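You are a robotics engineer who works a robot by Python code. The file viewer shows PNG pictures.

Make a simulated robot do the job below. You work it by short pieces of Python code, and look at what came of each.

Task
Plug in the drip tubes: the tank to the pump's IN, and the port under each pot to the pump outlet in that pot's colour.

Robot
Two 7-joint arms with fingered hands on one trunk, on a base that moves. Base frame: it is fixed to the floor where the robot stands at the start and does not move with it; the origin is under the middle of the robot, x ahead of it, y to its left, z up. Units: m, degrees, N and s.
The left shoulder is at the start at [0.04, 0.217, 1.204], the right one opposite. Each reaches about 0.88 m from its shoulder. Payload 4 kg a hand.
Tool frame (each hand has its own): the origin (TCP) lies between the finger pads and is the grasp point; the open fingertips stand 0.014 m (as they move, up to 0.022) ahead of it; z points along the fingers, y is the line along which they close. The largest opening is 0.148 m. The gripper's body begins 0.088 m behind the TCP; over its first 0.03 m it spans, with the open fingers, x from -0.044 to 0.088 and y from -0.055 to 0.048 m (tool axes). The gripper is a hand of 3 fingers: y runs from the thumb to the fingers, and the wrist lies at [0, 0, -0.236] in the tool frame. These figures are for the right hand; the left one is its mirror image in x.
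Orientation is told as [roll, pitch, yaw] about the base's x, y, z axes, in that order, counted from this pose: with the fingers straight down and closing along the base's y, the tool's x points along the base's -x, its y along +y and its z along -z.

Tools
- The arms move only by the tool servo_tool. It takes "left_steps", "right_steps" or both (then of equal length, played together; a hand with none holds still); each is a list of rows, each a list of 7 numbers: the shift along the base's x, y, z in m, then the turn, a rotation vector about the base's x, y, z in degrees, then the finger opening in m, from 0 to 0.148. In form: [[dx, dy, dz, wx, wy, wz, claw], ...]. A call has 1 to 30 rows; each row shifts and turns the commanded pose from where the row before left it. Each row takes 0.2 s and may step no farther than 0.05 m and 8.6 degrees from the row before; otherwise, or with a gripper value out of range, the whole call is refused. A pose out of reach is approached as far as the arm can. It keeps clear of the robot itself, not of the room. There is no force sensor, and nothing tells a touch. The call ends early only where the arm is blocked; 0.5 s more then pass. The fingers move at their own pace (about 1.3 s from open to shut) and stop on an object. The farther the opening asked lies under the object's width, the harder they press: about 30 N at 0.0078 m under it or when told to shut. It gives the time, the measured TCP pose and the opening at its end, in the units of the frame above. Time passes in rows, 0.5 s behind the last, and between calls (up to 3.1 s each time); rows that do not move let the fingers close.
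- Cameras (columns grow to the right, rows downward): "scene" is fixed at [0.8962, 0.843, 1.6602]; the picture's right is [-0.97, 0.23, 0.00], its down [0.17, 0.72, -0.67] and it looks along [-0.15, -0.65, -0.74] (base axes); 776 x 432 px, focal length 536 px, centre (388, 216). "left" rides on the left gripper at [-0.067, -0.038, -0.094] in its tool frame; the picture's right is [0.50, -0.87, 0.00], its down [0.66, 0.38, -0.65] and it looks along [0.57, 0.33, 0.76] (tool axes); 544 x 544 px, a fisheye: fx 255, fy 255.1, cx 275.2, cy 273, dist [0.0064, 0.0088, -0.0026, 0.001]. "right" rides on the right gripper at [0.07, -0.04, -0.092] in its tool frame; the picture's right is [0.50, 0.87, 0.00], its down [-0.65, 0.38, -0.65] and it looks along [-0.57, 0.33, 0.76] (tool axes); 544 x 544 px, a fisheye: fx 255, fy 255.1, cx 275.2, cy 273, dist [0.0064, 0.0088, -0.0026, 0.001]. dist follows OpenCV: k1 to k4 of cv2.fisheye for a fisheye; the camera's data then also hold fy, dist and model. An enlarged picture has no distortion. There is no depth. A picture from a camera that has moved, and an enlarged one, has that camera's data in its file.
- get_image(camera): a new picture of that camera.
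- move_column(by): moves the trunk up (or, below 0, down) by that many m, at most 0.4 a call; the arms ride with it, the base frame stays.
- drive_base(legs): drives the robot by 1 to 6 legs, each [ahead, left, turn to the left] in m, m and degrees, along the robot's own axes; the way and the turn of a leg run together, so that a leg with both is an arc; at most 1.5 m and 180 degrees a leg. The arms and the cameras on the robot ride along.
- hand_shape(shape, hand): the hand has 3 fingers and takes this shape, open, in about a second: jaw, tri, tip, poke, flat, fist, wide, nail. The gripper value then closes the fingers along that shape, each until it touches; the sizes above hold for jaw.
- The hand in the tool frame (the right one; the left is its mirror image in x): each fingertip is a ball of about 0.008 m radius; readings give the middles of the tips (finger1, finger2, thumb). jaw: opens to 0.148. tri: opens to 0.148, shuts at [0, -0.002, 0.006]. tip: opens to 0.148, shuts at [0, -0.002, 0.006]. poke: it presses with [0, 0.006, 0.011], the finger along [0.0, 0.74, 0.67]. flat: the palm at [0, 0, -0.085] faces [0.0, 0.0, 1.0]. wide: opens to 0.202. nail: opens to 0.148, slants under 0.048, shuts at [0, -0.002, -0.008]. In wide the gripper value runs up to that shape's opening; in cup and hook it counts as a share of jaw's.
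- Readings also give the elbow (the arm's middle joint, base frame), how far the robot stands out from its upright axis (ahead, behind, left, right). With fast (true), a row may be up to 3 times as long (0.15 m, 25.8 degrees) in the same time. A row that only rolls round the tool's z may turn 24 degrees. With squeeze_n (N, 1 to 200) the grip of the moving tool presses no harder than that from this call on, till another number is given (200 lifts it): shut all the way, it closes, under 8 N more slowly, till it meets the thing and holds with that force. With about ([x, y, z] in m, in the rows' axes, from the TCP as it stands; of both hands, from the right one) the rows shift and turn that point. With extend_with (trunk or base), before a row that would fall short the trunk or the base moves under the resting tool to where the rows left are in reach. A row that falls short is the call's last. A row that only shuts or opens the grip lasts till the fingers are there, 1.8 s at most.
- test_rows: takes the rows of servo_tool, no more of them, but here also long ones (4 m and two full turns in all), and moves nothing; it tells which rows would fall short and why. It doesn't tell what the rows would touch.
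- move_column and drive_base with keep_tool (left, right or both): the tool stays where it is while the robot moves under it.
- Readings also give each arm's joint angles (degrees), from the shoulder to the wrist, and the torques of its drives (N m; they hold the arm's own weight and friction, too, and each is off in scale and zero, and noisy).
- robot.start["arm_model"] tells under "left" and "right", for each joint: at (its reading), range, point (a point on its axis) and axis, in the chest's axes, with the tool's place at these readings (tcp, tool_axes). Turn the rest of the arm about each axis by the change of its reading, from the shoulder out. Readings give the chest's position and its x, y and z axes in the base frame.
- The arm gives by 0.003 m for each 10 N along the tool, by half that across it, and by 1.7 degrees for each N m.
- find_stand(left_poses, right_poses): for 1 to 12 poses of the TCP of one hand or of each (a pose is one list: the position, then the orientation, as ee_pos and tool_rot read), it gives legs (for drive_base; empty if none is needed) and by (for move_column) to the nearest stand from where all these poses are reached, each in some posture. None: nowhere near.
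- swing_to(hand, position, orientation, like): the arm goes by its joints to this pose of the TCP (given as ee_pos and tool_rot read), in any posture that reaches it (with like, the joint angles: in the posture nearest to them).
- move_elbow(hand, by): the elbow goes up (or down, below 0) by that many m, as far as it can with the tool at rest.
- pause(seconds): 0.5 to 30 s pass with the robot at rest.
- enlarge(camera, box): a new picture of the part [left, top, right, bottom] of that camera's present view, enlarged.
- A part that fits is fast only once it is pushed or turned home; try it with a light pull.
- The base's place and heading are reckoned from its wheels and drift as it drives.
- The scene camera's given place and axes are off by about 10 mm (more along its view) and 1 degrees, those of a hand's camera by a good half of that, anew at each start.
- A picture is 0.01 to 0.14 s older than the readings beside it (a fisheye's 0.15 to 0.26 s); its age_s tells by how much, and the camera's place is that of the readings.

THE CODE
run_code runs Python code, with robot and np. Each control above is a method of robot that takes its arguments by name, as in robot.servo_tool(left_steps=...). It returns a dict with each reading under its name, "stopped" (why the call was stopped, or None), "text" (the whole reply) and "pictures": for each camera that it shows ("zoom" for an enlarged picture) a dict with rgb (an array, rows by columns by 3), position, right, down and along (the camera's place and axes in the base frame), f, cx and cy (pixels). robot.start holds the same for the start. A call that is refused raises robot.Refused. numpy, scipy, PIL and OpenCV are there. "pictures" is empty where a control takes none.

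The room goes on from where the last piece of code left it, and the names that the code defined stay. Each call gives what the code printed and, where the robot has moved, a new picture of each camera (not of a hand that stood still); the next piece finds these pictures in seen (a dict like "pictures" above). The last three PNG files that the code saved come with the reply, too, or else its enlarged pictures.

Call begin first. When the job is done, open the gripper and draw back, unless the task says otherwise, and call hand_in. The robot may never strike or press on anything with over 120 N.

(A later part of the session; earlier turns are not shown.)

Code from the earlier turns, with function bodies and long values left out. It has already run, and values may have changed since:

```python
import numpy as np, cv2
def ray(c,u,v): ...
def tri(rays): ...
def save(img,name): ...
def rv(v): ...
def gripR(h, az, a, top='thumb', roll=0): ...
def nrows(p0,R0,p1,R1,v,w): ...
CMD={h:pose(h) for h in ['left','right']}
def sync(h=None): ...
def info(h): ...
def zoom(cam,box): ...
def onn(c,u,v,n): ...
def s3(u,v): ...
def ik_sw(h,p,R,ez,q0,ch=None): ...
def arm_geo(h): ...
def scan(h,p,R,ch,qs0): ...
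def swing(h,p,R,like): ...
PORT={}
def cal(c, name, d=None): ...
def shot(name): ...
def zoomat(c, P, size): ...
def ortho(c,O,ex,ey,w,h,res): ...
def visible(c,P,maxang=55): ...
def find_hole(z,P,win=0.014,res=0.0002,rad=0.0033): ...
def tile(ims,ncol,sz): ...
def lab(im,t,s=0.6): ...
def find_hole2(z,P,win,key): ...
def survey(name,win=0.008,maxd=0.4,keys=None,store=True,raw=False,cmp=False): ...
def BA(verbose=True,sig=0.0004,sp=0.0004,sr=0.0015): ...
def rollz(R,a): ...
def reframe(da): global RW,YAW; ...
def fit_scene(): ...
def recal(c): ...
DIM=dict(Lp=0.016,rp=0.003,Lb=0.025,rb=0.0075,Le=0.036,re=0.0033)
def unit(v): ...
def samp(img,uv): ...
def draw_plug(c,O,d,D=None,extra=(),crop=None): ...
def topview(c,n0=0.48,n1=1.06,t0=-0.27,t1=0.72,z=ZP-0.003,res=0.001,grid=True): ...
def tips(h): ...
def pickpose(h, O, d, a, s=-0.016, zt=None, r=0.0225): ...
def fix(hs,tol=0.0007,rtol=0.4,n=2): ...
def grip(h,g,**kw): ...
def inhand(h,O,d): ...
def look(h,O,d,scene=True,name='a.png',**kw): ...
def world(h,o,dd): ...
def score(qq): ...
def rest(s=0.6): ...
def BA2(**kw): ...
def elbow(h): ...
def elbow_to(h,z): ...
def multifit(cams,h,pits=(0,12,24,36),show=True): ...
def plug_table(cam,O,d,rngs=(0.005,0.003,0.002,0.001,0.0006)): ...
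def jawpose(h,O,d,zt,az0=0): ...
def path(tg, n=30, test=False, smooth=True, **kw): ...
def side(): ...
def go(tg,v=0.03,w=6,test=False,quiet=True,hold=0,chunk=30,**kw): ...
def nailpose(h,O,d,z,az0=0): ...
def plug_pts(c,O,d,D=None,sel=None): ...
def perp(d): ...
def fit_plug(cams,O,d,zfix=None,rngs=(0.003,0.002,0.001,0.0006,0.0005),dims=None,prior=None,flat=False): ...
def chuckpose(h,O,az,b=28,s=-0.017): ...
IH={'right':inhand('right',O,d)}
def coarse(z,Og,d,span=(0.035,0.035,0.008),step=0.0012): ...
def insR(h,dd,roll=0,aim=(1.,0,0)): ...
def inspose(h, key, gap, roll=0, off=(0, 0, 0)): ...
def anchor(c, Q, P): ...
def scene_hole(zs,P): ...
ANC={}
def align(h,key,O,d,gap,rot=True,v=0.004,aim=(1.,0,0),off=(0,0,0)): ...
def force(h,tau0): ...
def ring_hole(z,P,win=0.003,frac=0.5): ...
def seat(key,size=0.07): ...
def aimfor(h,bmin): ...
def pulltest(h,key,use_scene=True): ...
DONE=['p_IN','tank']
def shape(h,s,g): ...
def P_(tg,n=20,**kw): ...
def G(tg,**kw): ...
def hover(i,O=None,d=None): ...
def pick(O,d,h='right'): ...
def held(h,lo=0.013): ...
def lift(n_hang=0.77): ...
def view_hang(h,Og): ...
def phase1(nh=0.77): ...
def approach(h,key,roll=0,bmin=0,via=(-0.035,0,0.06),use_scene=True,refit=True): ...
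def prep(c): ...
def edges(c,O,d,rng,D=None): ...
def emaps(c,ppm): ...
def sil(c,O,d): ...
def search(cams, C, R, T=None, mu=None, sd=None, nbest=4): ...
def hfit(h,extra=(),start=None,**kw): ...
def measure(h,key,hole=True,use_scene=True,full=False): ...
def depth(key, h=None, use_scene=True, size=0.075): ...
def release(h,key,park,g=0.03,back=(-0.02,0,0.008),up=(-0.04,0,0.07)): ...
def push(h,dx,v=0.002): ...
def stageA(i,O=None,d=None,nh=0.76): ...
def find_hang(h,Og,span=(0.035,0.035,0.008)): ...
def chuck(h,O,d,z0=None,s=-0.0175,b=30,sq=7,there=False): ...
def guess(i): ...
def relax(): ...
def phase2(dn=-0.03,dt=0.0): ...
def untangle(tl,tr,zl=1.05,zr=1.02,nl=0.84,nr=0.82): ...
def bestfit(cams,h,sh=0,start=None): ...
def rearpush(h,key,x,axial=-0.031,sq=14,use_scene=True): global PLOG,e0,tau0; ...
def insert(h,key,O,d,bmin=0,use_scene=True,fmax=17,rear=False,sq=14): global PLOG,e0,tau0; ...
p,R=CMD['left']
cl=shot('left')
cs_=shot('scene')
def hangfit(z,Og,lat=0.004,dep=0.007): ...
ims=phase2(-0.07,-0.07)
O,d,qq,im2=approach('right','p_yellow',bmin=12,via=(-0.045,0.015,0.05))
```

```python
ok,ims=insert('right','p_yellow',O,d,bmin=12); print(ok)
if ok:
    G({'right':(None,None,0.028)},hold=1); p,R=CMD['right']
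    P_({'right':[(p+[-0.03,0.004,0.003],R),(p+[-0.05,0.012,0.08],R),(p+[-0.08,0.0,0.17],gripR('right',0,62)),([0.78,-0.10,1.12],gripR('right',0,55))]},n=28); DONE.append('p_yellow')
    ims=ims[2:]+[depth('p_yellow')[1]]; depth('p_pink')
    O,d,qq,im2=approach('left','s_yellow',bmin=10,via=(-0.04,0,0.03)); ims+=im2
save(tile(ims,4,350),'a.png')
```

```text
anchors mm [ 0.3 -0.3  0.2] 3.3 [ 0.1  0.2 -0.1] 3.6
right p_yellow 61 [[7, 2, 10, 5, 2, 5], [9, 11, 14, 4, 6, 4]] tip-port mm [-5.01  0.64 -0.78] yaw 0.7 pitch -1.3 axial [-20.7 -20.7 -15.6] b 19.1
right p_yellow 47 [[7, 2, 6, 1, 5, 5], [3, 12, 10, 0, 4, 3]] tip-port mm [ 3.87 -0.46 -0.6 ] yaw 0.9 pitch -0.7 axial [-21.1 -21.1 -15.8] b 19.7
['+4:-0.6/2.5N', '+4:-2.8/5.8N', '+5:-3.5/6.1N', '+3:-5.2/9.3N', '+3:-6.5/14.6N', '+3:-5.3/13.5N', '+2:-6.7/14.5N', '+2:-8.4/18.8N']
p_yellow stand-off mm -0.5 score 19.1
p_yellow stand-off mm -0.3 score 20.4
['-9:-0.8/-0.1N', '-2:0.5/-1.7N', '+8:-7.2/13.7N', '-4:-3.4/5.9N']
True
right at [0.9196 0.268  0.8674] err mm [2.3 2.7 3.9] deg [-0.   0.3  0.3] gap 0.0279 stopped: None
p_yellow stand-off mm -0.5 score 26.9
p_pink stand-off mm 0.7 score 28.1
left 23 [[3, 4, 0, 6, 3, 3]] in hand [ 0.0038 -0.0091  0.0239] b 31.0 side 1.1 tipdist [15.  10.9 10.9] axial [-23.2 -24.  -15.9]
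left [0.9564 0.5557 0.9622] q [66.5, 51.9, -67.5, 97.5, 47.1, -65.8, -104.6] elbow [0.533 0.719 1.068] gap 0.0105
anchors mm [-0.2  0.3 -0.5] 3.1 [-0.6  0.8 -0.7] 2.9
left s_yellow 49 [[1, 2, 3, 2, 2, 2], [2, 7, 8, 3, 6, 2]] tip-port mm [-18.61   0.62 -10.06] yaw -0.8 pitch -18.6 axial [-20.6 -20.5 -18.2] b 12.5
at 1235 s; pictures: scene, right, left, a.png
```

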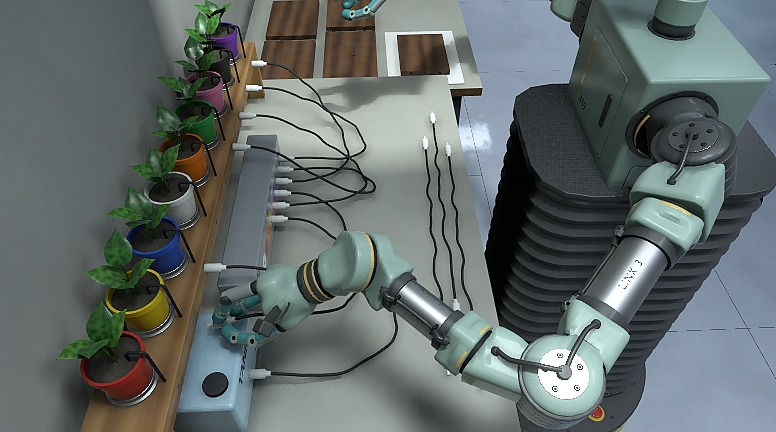

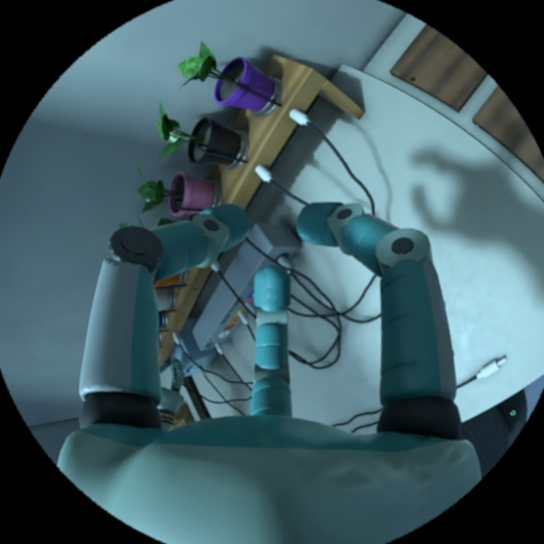

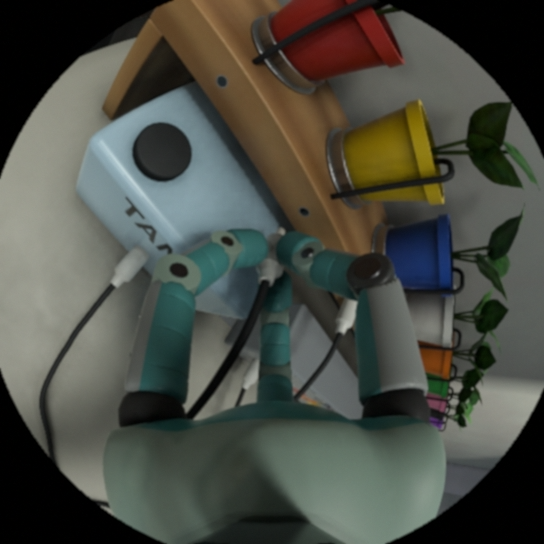

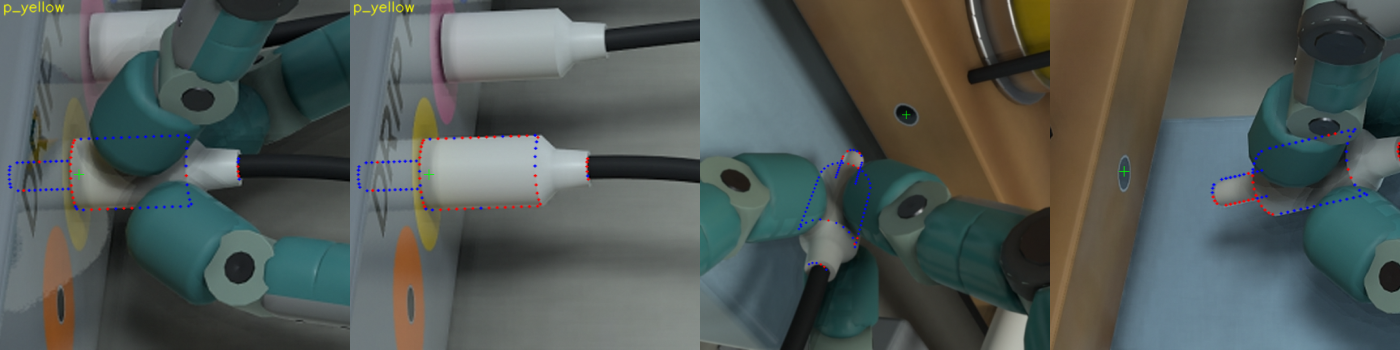

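```python
align('left','s_yellow',O,d,0.013); rest(0.5); O,d,qq,ims=measure('left','s_yellow')
ok,ims=insert('left','s_yellow',O,d,bmin=10); print(ok)
if ok:
    release('left','s_yellow',[0.74,0.68,1.14]); ims=ims+[depth('s_yellow')[1]]; relax()
save(tile(ims,4,350),'a.png')
```

```text
anchors mm [-0.4 -0.6 -0.3] 3.1 [-0.6  0.8 -0.7] 3.2
left s_yellow 60 [[0, 0, 5, 4, 0, 4], [7, 17, 14, 4, 4, 2]] tip-port mm [-13.42  -0.3   -1.5 ] yaw 0.4 pitch -2.1 axial [-20.2 -20.7 -18. ] b 10.9
anchors mm [-0.2 -1.   0.5] 3.1 [-0.6  0.8 -0.7] 2.6
left s_yellow 50 [[1, 4, 7, 6, 2, 3], [4, 0, 7, 2, 4, 2]] tip-port mm [-5.92 -0.49  0.71] yaw -0.6 pitch 1.7 axial [-20.5 -19.8 -16.5] b 12.8
['+4:1.5/-0.8N', '+4:-0.7/2.5N', '+5:-1.2/7.3N', '+3:-2.6/12.5N', '+3:-1.2/8.2N', '+3:-3.9/15.2N', '+2:-5.3/14.7N', '+2:-6.8/23.1N']
s_yellow stand-off mm -0.6 score 22.0
s_yellow stand-off mm -0.1 score 22.3
['-8:-0.4/3.2N', '-2:0.6/-0.7N', '-2:1.5/0.4N', '-2:2.5/-10.0N', '+8:-3.7/8.3N', '-4:0.0/3.1N']
True
s_yellow stand-off mm -0.2 score 31.2
right [ 0.7817 -0.0994  1.1214] q [66.4, 61.0, -34.1, 128.0, 92.4, -111.4, -95.4] elbow [ 0.461 -0.294  1.095] gap 0.0274
left [0.7399 0.68   1.1423] q [82.8, 89.0, -54.7, 125.1, 95.5, -82.8, -115.8] elbow [0.334 0.822 1.164] gap 0.0308
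at 1260 s; pictures: scene, left, a.png
```

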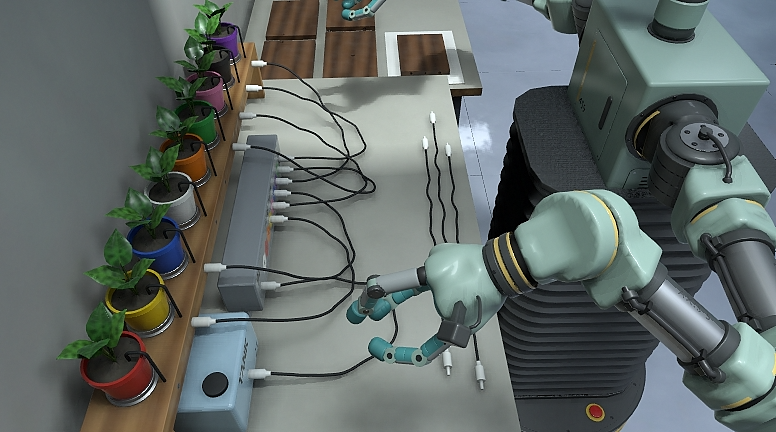

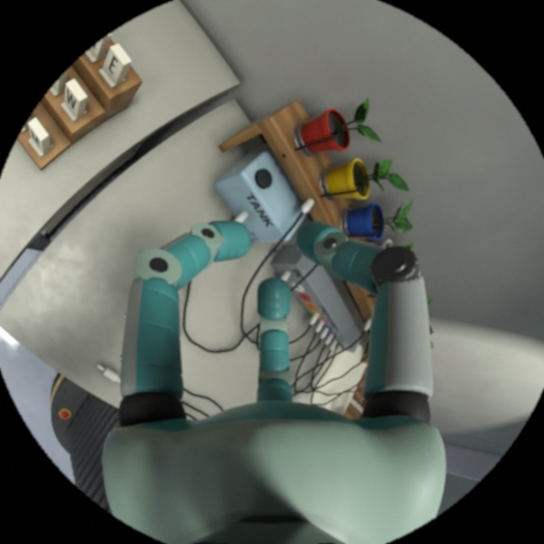

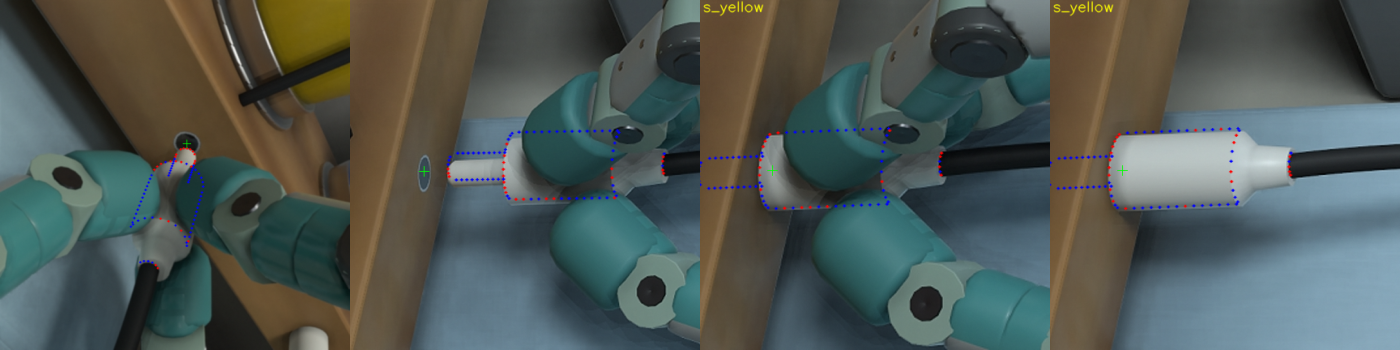

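```python
ims=stageA(9,guess(9),nh=0.73); ims+=phase1(0.73); save(tile(ims,5,280),'a.png')
```

```text
right [ 0.5722 -0.0806  0.9216] q [70.2, 70.2, -66.1, 136.3, 131.2, -121.7, -74.6] elbow [ 0.419 -0.31   1.119] gap 0.0459
[ 0.582  -0.0964  0.826 ] [-0.0252 -0.9997 -0.0001] [{'body': 19, 'pin': 16, 'shoulder': 11, 'tip': 1, 'end': 0, 'rear': 3}]
err [-0.8 -0.7  0.4] [0.829  0.8285 0.8286]
gap 0.0181 0.0181 [[0.0115, 0.0074, -0.0087], [-0.0129, 0.0084, -0.0087], [-0.0005, -0.0176, -0.0076]]
right [ 0.7304 -0.0999  1.4391] q [99.9, 52.3, -19.9, 103.5, 115.6, -116.7, -118.4] elbow [ 0.499 -0.265  1.226] gap 0.0176
hang [0.7004 0.3534 0.916 ] 9.0 -> [0.706  0.3444 0.9153] [ 0.033  -0.0364 -0.9988] [16, 6, 10, 6, 2, 8]
pre [0.704  0.348  0.9162] [ 0.0368 -0.0115 -0.9993] [22, 5, 11, 3, 2, 9] shift mm [-1.9  3.6  0.9]
pre [0.7069 0.3491 0.915 ] [ 0.0249 -0.0023 -0.9997] [23, 5, 14, 1, 1, 8] shift mm [ 2.9  1.1 -1.2]
gap 0.0128
left 31 [[8, 1, 7, 6, 0, 7]] in hand [-0.0011 -0.0067  0.0226] b 18.0 side 1.5 tipdist [12.3 14.1 11.5] axial [-21.2 -21.2 -15.1]
at 1305 s; pictures: scene, right, left, a.png
```

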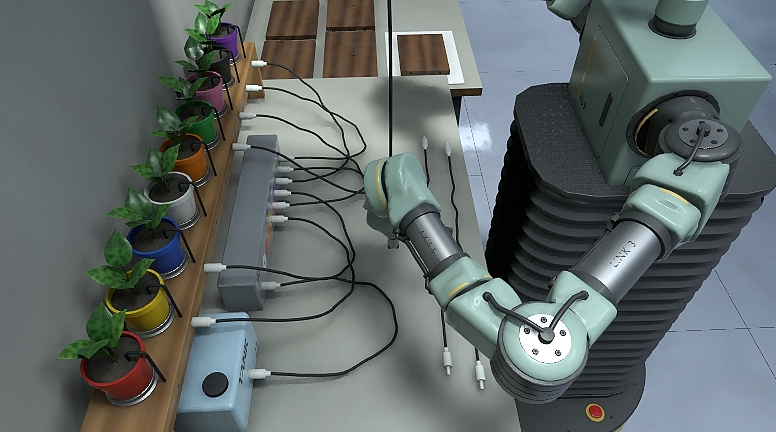

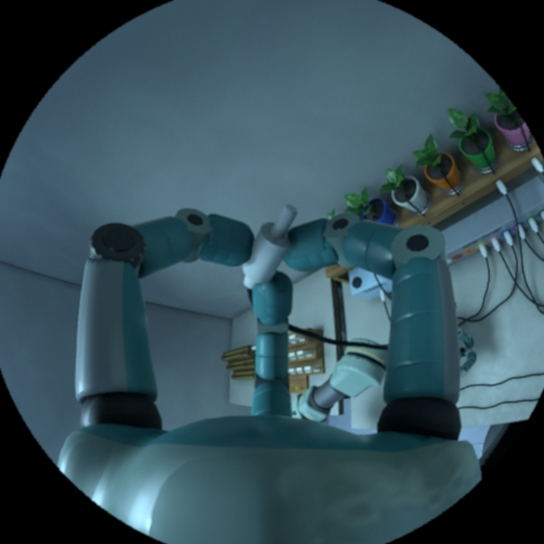

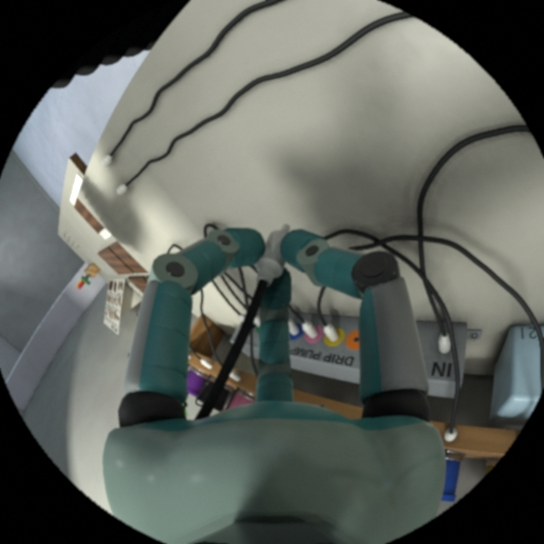

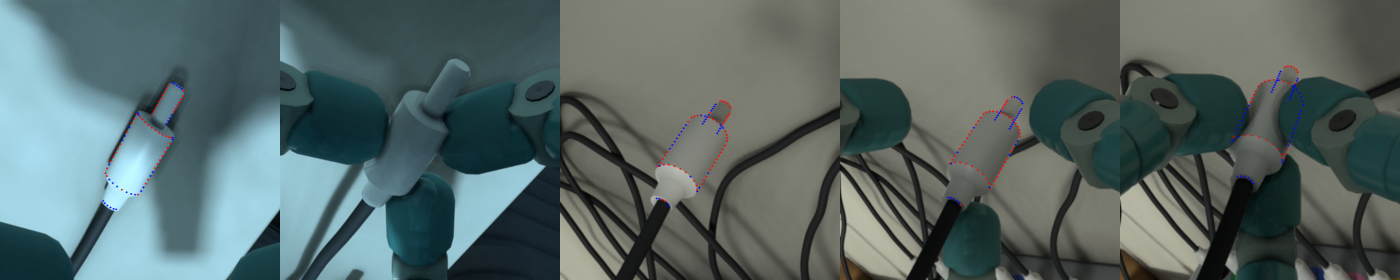

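```python
def bof(h): dd=IH[h][1]; return np.degrees(np.arctan2(-dd[1],dd[2]))
def approach(h,key,roll=0,bmin=0,via=(-0.035,0,0.06),use_scene=True,refit=True):
    if refit:
        old=IH[h]; b0=bof(h); O,d,z=hfit(h,start=world(h,*IH[h])); IH[h]=inhand(h,O,d)
        if bof(h)>b0+4: print('refit rejected'); T=rv([-4,0,0]); c=np.array([0,0,0.005]); IH[h]=(T@(old[0]-c)+c,T@old[1])
    o,dd=IH[h]; aim=unit(aimfor(h,bmin)); R=insR(h,dd,roll,aim); O=PORT[key]-np.array([0.015,0,0])-DIM['Lp']*aim; p=O-R@o
    P_({h:[(p+via,R),(p,R)]},n=16); rest(0.5); info(h); ANC.pop(h,None)
    return measure(h,key,full=True,use_scene=use_scene)
ims=phase2(-0.07,-0.07)
untangle(0.32,0.04,zl=1.04,zr=1.07,nl=0.82)
if elbow('left')[2]<1.14: elbow_to('left',1.16)
O,d,qq,im2=approach('left','p_orange',bmin=12,via=(-0.045,0.01,0.05)); save(tile(ims[1:]+im2,4,350),'a.png')
```

```text
single 58 joint 55 19 [-0.4 -0.5  0.5]
hang [0.6846 0.1274 0.922 ] 9.0 -> [0.6815 0.1187 0.9284] [ 0.05   -0.0498 -0.9975] [27, 9, 6, 4, 4, 8]
  single 58 joint 31 47 [-1.2 -0.5  0.7]
pre [0.6833 0.122  0.923 ] [ 0.0305 -0.0702 -0.9971] [20, 8, 11, 5, 4, 10] shift mm [ 1.9  3.3 -5.4]
  single 54 joint 50 7 [ 0.1  0.1 -0.2]
pre [0.6854 0.1237 0.9227] [ 0.0155 -0.0994 -0.9949] [21, 11, 12, 2, 0, 8] shift mm [ 2.1  1.7 -0.3]
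gap 0.0104
right 26 [[6, 4, 8, 3, 6, 5]] in hand [ 0.0019 -0.0027  0.0202] b 20.5 side 1.8 tipdist [12.5 13.6 13.9] axial [-15.8 -16.6  -9.8]
left [0.8188 0.3188 1.0414] q [76.3, 28.2, -81.0, 130.6, 60.0, -131.7, -46.8] elbow [0.625 0.594 1.084] gap 0.0118
right [0.8215 0.0391 1.0702] q [81.5, 46.6, -76.9, 133.0, 60.3, -108.0, -65.7] elbow [ 0.546 -0.227  1.129] gap 0.0089
left 30 [[3, 4, 6, 6, 4, 7]] in hand [-0.0014 -0.0012  0.0188] b 9.6 side 1.9 tipdist [12.4 12.8 14. ] axial [-13.8 -14.6 -11.1]
left [0.8898 0.2997 0.8628] q [75.1, 17.9, -117.1, 99.3, 23.6, -105.9, -29.2] elbow [0.637 0.536 1.054] gap 0.0111
anchors mm [ 0.  -0.3  0.4] 2.8 [-0.  -0.3  0.3] 3.0
left p_orange 56 [[2, 0, 3, 2, 4, 5], [8, 9, 10, 3, 5, 5]] tip-port mm [-14.46  -2.48   1.57] yaw -1.0 pitch -2.6 axial [-18.  -18.7 -15.4] b 9.5
at 1352 s; pictures: scene, right, left, a.png
```

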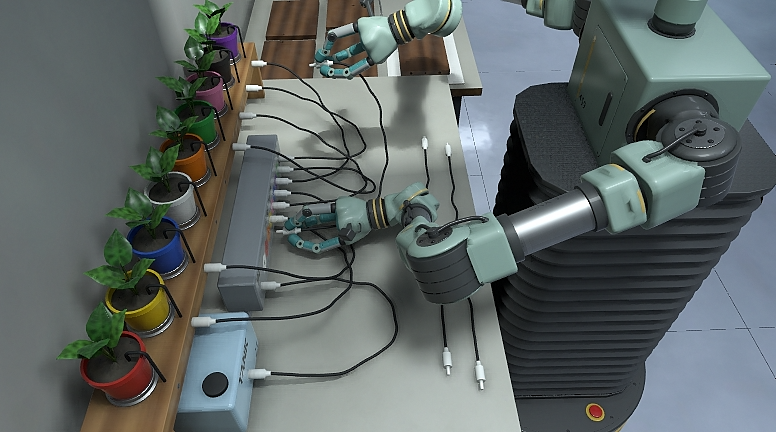

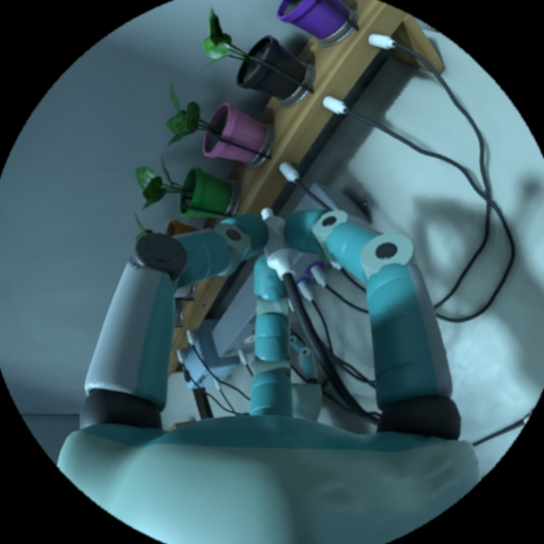

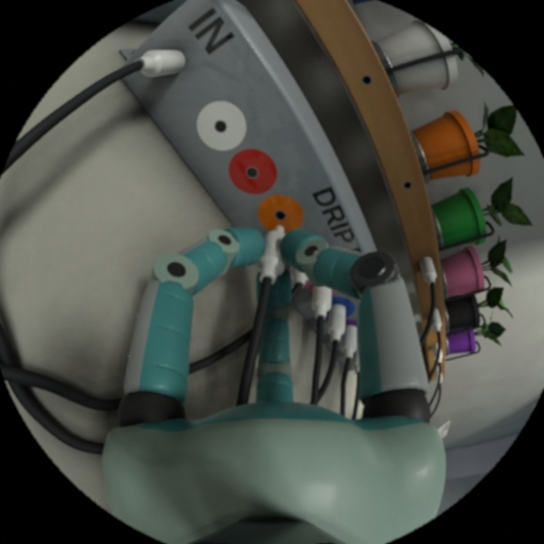

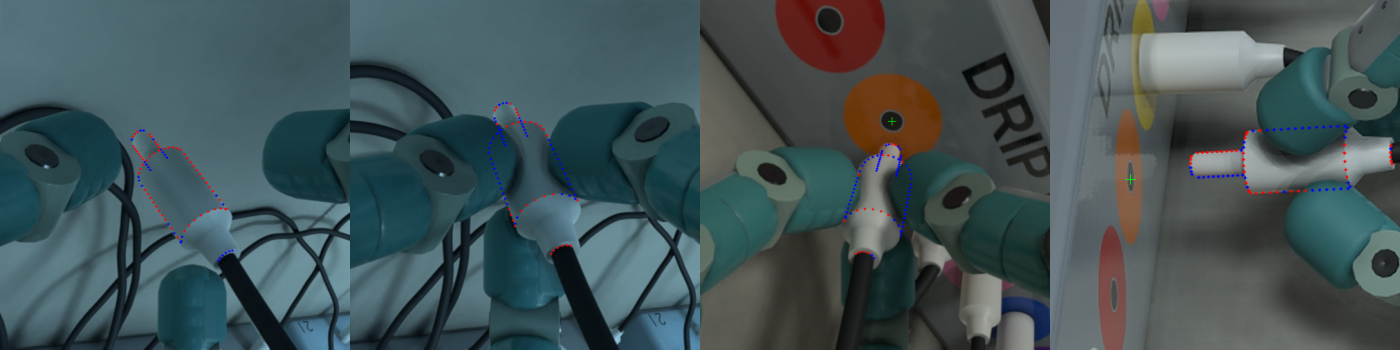

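```python
ok,ims=insert('left','p_orange',O,d,bmin=12,rear=True); print(ok)
if ok:
    G({'left':(None,None,0.028)},hold=1); p,R=CMD['left']
    P_({'left':[(p+[-0.012,0.002,0.004],R),(p+[-0.03,0.01,0.08],R),(p+[-0.06,0.03,0.18],gripR('left',0,62)),([0.76,0.60,1.12],gripR('left',0,55))]},n=28); DONE.append('p_orange')
    ims=ims[2:]+[depth('p_orange')[1]]; depth('p_yellow')
    P_({'right':[([0.85,0.23,1.05],gripR('right',0,70))]},n=14)
    O,d,qq,im2=approach('right','s_orange',via=(-0.04,0,0.03)); ims+=im2
save(tile(ims,4,350),'a.png')
```

```text
anchors mm [ 0.   0.2 -0.2] 3.0 [ 0.   0.5 -0.4] 2.7
left p_orange 56 [[1, 0, 8, 1, 2, 4], [8, 11, 10, 3, 4, 6]] tip-port mm [-5.37 -0.03 -0.61] yaw 0.8 pitch -2.7 axial [-18.5 -19.4 -16.1] b 8.9
['+4:-0.5/-0.8N', '+4:-0.5/3.8N', '+3:-2.7/4.3N', '+3:-2.4/6.3N']
p_orange stand-off mm 5.2 score 17.9
gap 0.0022
p_orange stand-off mm 5.5 score 16.5
['+3:-3.4/12.8N', '+3:-5.3/16.4N', '+2:-4.7/10.9N', '+2:-6.4/18.0N', '+2:-8.3/22.1N']
p_orange stand-off mm -0.1 score 16.7
p_orange stand-off mm -0.5 score 16.8
['-1:0.3/-2.9N', '+8:-4.5/17.7N', '-4:-0.6/10.7N']
True
p_orange stand-off mm -0.5 score 26.1
p_yellow stand-off mm 0.2 score 28.4
right 31 [[8, 4, 8, 6, 1, 7]] in hand [-0.0005 -0.0021  0.0206] b 11.6 side 1.9 tipdist [15.  11.1 11.4] axial [-15.5 -17.1 -11.8]
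right [0.9638 0.2539 0.9572] q [76.0, 8.8, -98.4, 83.8, 20.3, -86.1, -55.4] elbow [ 0.633 -0.011  1.07 ] gap 0.0101
anchors mm [-0.9  1.6 -0.2] 3.2 [ 0.1  0.2 -0.2] 2.5
right s_orange 60 [[6, 5, 8, 6, 3, 6], [6, 0, 9, 2, 3, 6]] tip-port mm [-13.23  -1.9    0.06] yaw -1.1 pitch 1.9 axial [-16.  -18.1 -13.9] b 13.8
at 1405 s; pictures: scene, right, left, a.png
```

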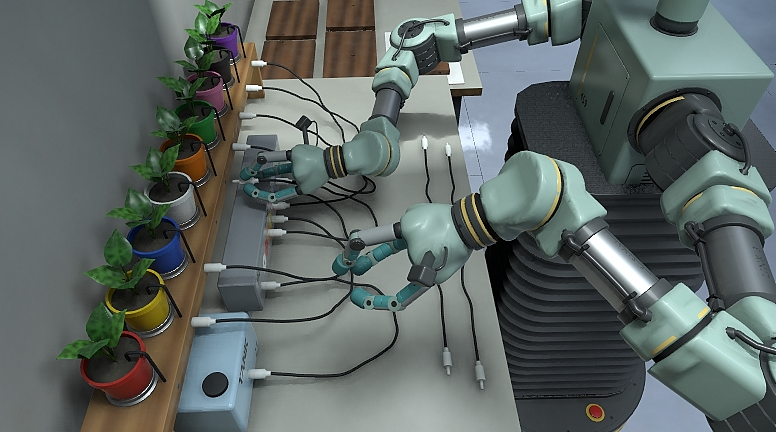

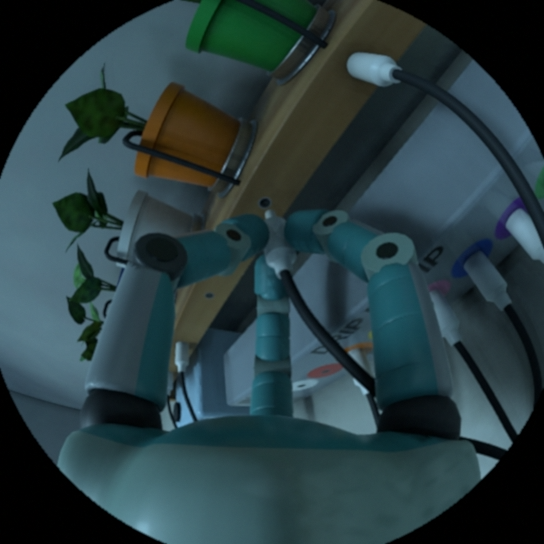

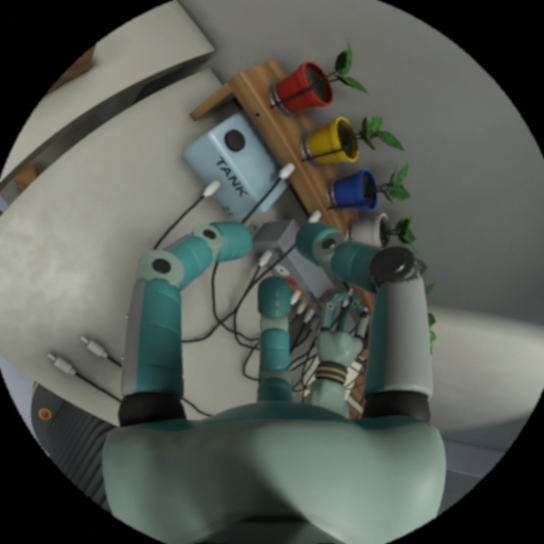

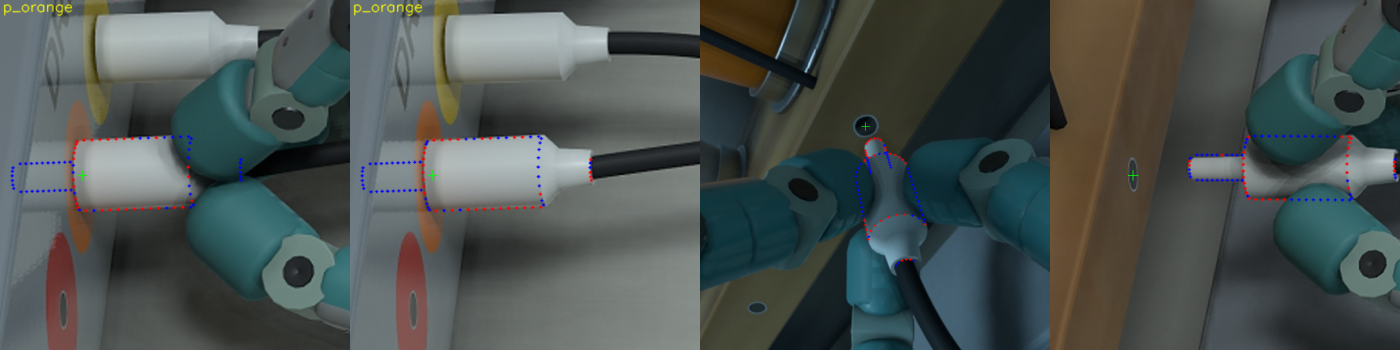

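```python
ok,ims=insert('right','s_orange',O,d); print(ok)
if ok:
    release('right','s_orange',[0.78,0.0,1.13]); ims=ims+[depth('s_orange')[1]]; relax()
save(tile(ims,4,350),'a.png')
```

```text
anchors mm [-0.4  0.9  0.1] 3.2 [ 0.1  0.2 -0.2] 1.9
right s_orange 59 [[5, 4, 9, 5, 6, 4], [5, 10, 11, 4, 4, 8]] tip-port mm [-6.37  1.16 -0.41] yaw 1.6 pitch -1.0 axial [-16.4 -17.8 -14.2] b 12.6
['+4:-0.9/-1.1N', '+4:-1.0/2.6N', '+5:-2.7/4.7N', '+3:-5.0/5.8N', '+3:-4.5/11.8N', '+3:-4.8/7.2N', '+2:-6.2/11.2N', '+2:-7.9/16.0N', '+2:-9.3/19.8N']
s_orange stand-off mm -0.4 score 16.6
s_orange stand-off mm -0.3 score 18.7
['-10:0.5/-0.4N', '-2:1.7/-3.0N', '+8:-5.7/10.9N', '-4:-2.1/3.7N']
True
s_orange stand-off mm -0.3 score 26.0
right [ 0.7812 -0.0002  1.1297] q [73.5, 44.4, -41.8, 133.2, 99.7, -136.5, -68.5] elbow [ 0.547 -0.223  1.102] gap 0.0314
left [0.7596 0.5972 1.121 ] q [77.9, 76.5, -50.3, 132.5, 90.7, -95.9, -96.9] elbow [0.411 0.805 1.143] gap 0.0283
at 1429 s; pictures: scene, right, a.png
```

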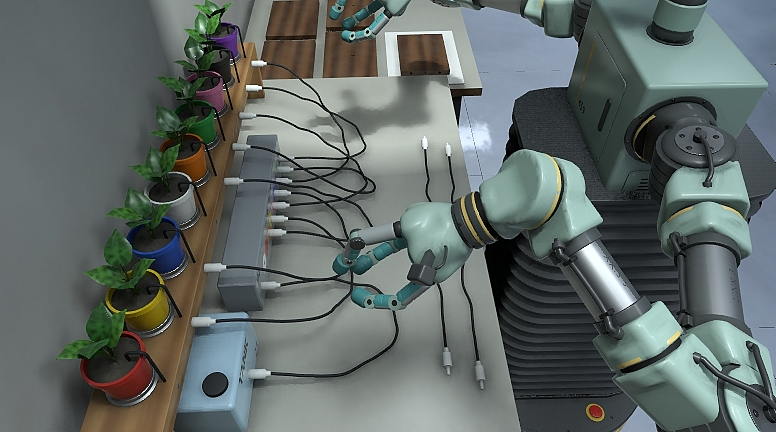

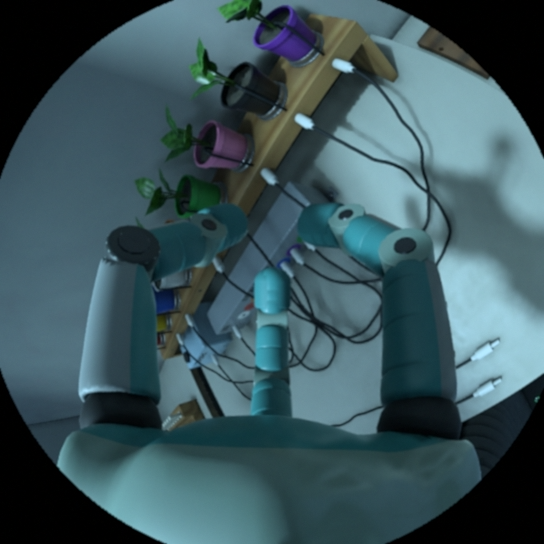

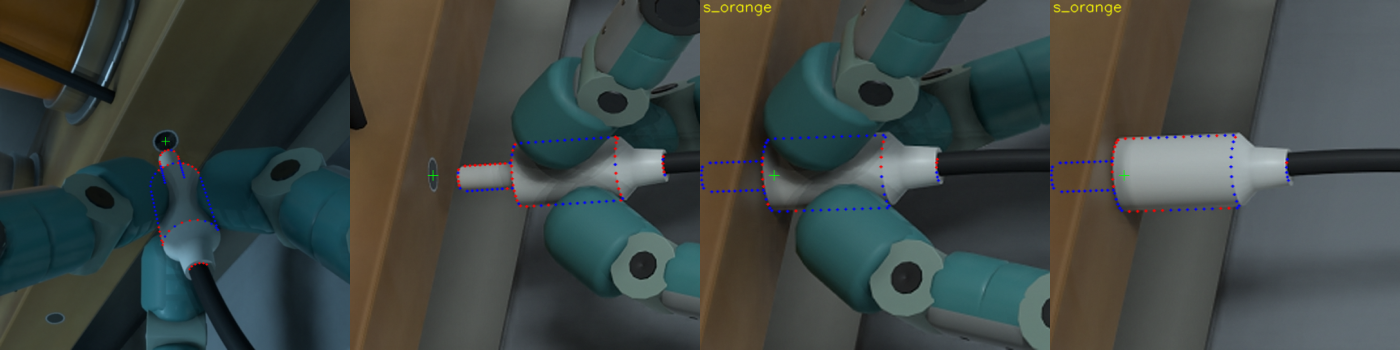

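```python
print(DONE)
print(guess(8),guess(10))
r=robot.get_image(camera='scene')
save(r['pictures']['scene']['rgb'],'a.png')
```

```text
['p_IN', 'tank', 'p_blue', 's_blue', 'p_purple', 's_purple', 'p_green', 's_green', 's_black', 'p_black', 's_pink', 'p_pink', 'p_yellow', 's_yellow', 'p_orange', 's_orange']
[0.6091 0.0004 0.8272] [0.5577 0.0282 0.8272]
at 1429 s; pictures: a.png
```

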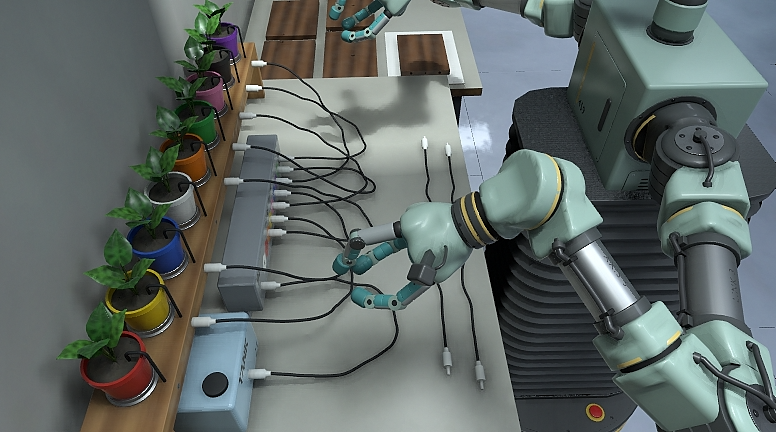

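```python
ims=stageA(8,guess(8),nh=0.72); ims+=phase1(0.72); save(tile(ims,5,280),'a.png')
```

```text
right [0.5995 0.0141 0.92  ] q [76.5, 51.6, -72.4, 134.9, 132.6, -125.4, -54.9] elbow [ 0.521 -0.249  1.111] gap 0.037
[ 0.6118 -0.0003  0.826 ] [-0.0444 -0.999  -0.0005] [{'body': 23, 'pin': 13, 'shoulder': 10, 'tip': 1, 'end': 0, 'rear': 4}]
err [-0.7 -1.6 -0.3] [0.8274 0.8282 0.8276]
gap 0.0188 0.0185 [[0.014, 0.0088, -0.0092], [-0.0127, 0.0066, -0.0086], [-0.0004, -0.018, -0.0078]]
right [ 0.7205 -0.1021  1.4395] q [101.9, 52.2, -19.8, 102.9, 117.7, -119.1, -117.4] elbow [ 0.497 -0.264  1.224] gap 0.0188
hang [0.6904 0.345  0.916 ] 9.0 -> [0.69   0.3419 0.9214] [ 0.0325 -0.0674 -0.9972] [19, 10, 9, 4, 1, 9]
pre [0.6924 0.3478 0.9178] [ 0.0183  0.0023 -0.9998] [23, 3, 8, 2, 0, 7] shift mm [ 2.4  5.9 -3.7]
pre [0.6905 0.3534 0.921 ] [ 0.0388 -0.0276 -0.9989] [22, 5, 12, 1, 2, 8] shift mm [-1.9  5.6  3.2]
pre [0.6895 0.3535 0.9225] [ 0.0373 -0.0445 -0.9983] [23, 5, 12, 2, 5, 8] shift mm [-1.   0.1  1.5]
gap 0.0125
left 25 [[8, 4, 7, 3, 6, 3]] in hand [ 0.0004 -0.0082  0.0244] b 20.9 side 0.6 tipdist [13.  13.6 12.7] axial [-22.6 -21.7 -15.6]
at 1477 s; pictures: scene, right, left, a.png
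```

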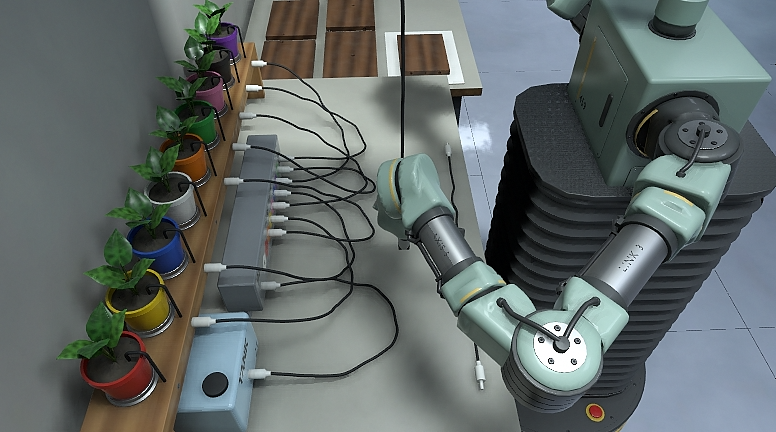

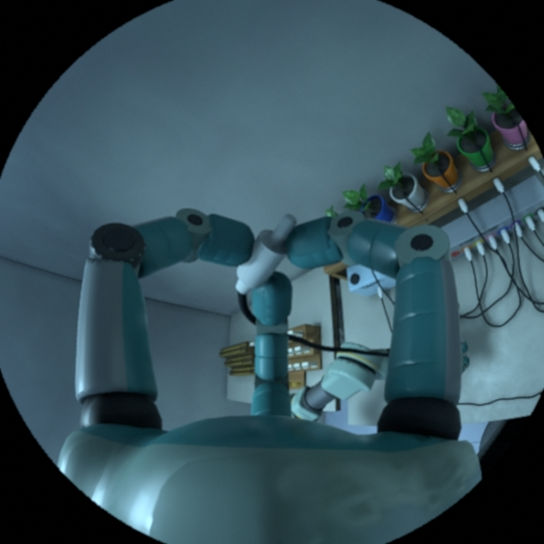

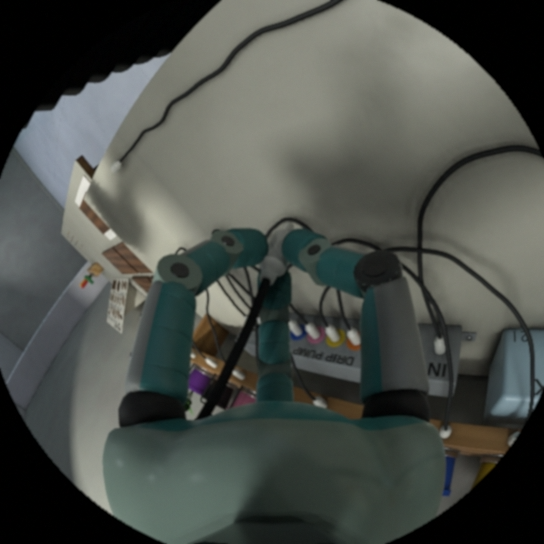

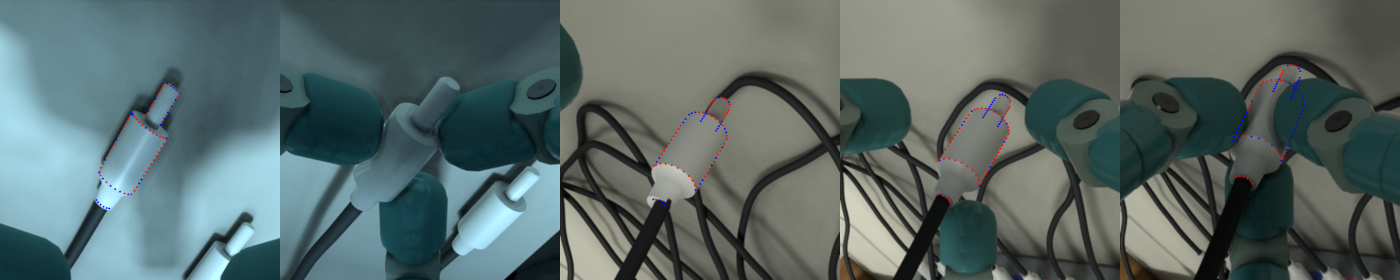

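```python
ims=phase2(-0.07,-0.07); save(tile(ims,3,380),'a.png')
```

```text
single 63 joint 60 25 [-0.1 -0.1  0.1]
hang [0.6882 0.1202 0.922 ] 9.0 -> [0.6882 0.1155 0.9245] [ 0.0475 -0.0617 -0.997 ] [26, 8, 10, 5, 4, 7]
  single 52 joint 49 22 [-0.5 -0.6  0.7]
pre [0.6886 0.1187 0.9237] [ 0.0445 -0.0563 -0.9974] [21, 7, 10, 3, 6, 5] shift mm [ 0.4  3.1 -0.8]
gap 0.0079
right 24 [[1, 5, 13, 5, 5, 2]] in hand [ 0.0045 -0.0038  0.0242] b 17.2 side 2.0 tipdist [10.6 11.6  9.9] axial [-21.3 -21.1 -18. ]
at 1505 s; pictures: scene, right, left, a.png
```

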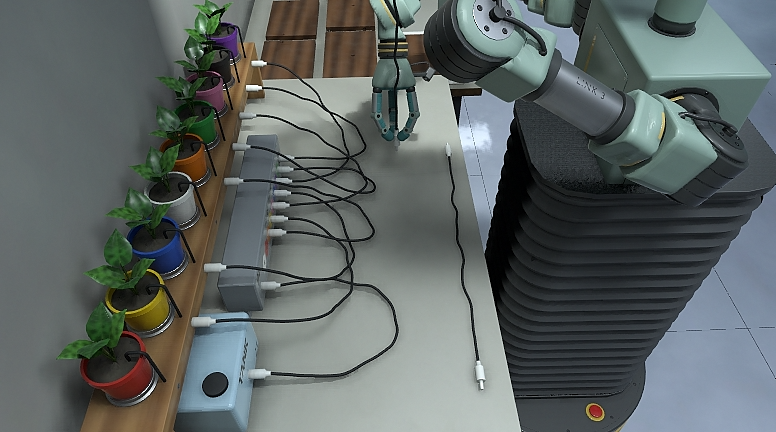

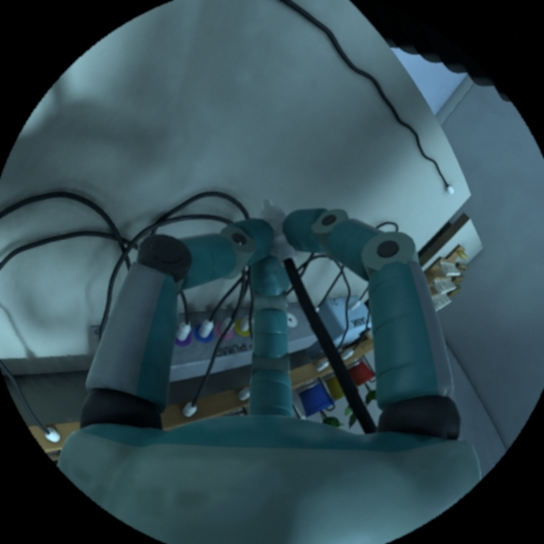

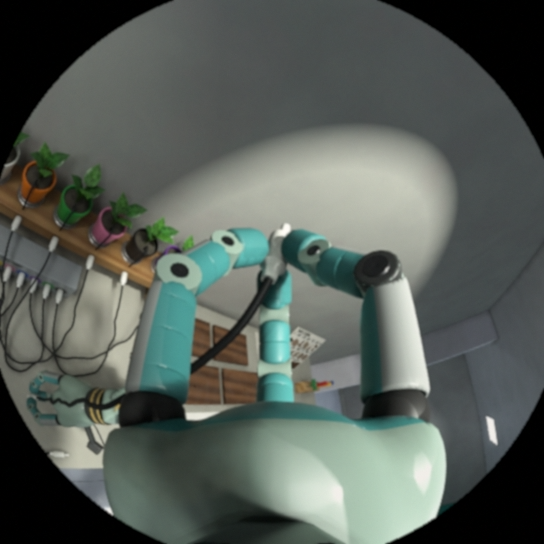

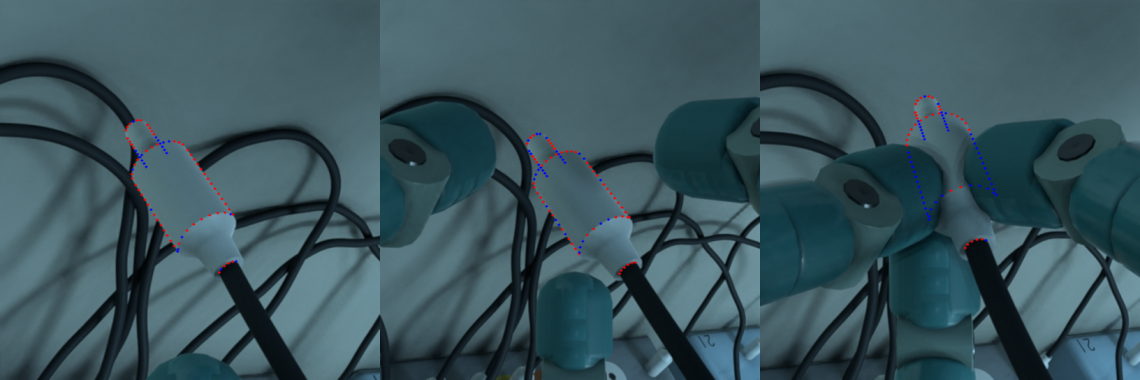

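```python
O,d=world('right',*IH['right']); print(O,d)
G({'right':(None,None,0.042)},hold=2); rest(1.0)
ims=chuck('right',np.array([0.6886,0.1187,0.9237]),unit([0.0445,-0.0563,-0.9974]),s=-0.014,there=True)
save(tile(ims,2,480),'a.png')
```

```text
[0.6835 0.1236 0.9229] [-0.0302  0.2263 -0.9736]
  single 53 joint 47 20 [ 1.5  2.3 -2.5]
pre [0.6858 0.1263 0.9206] [-0.0165 -0.0684 -0.9975] [15, 12, 14, 3, 0, 9] shift mm [-2.8  7.6 -3.1]
  single 58 joint 55 17 [ 0.  -0.   0.1]
pre [0.6875 0.1259 0.9246] [ 0.0149 -0.0334 -0.9993] [23, 9, 12, 5, 2, 7] shift mm [ 1.7 -0.4  4. ]
  single 55 joint 49 20 [-1.8 -2.2  2.7]
pre [0.6879 0.1237 0.9274] [ 0.0366 -0.069  -0.9969] [15, 9, 12, 5, 6, 8] shift mm [ 0.4 -2.2  2.7]
gap 0.011
right 23 [[7, 3, 6, 4, 6, 6]] in hand [-0.0002 -0.0044  0.0206] b 21.0 side 0.1 tipdist [12.8 12.3 12.4] axial [-17.2 -17.3 -10.6]
at 1528 s; pictures: scene, right, a.png
```

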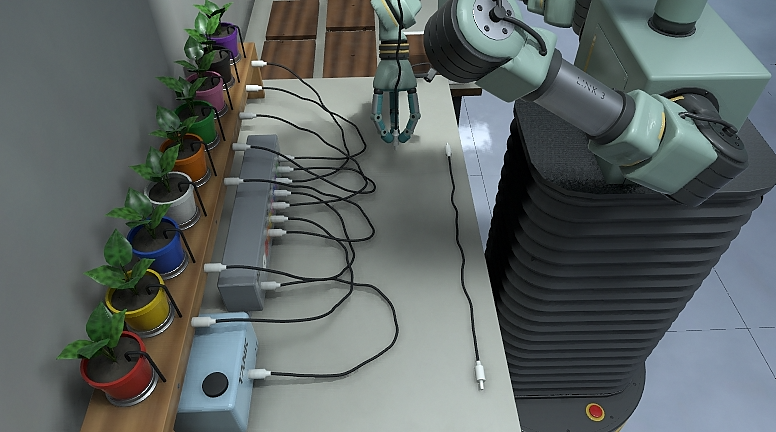

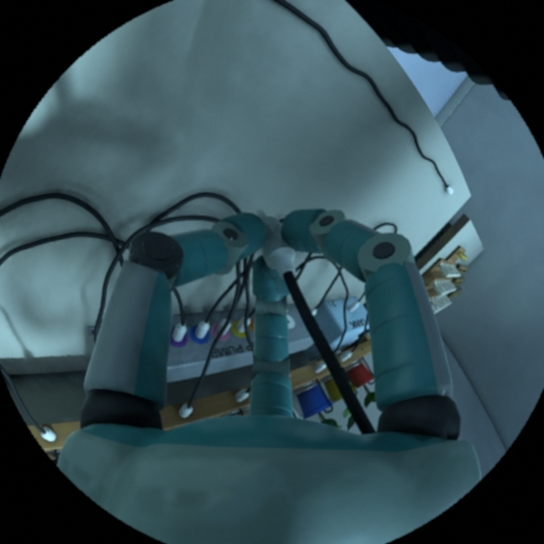

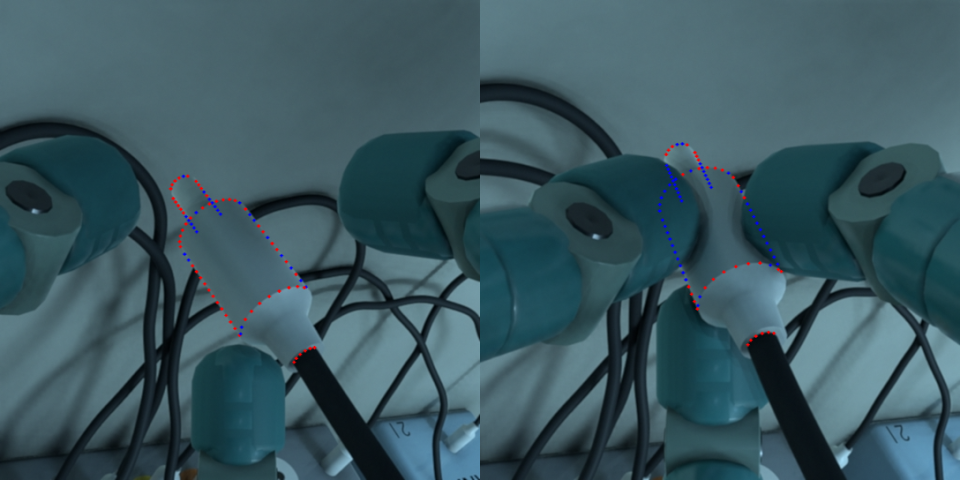

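```python
untangle(0.62,0.33,zl=1.05,zr=1.03,nl=0.82)
O,d,qq,im2=approach('right','p_red',bmin=12,via=(-0.045,0.01,0.05))
save(tile(im2,2,480),'a.png')
```

```text
left [0.8187 0.6186 1.0507] q [59.5, 78.6, -58.8, 128.0, 44.4, -63.8, -95.4] elbow [0.393 0.805 1.121] gap 0.0132
right [0.8196 0.3305 1.0313] q [87.5, -1.1, -91.7, 105.7, 70.1, -129.9, -35.5] elbow [0.648 0.051 1.138] gap 0.01
right 31 [[9, 3, 7, 6, 5, 6]] in hand [ 0.001  -0.0027  0.0208] b 18.3 side 2.0 tipdist [13.2 13.3 13.6] axial [-17.  -17.4 -11.1]
right [0.8915 0.3403 0.8661] q [76.1, -5.6, -113.8, 79.8, 33.8, -96.0, -38.2] elbow [0.629 0.076 1.06 ] gap 0.0111
anchors mm [-0.5  1.3  0.3] 3.2 [-0.1 -0.2  0.1] 1.8
right p_red 56 [[8, 6, 7, 0, 5, 5], [6, 8, 8, 2, 3, 4]] tip-port mm [-15.94   1.85   1.85] yaw -0.5 pitch -0.4 axial [-16.4 -17.  -12.4] b 18.1
at 1547 s; pictures: scene, right, left, a.png
```

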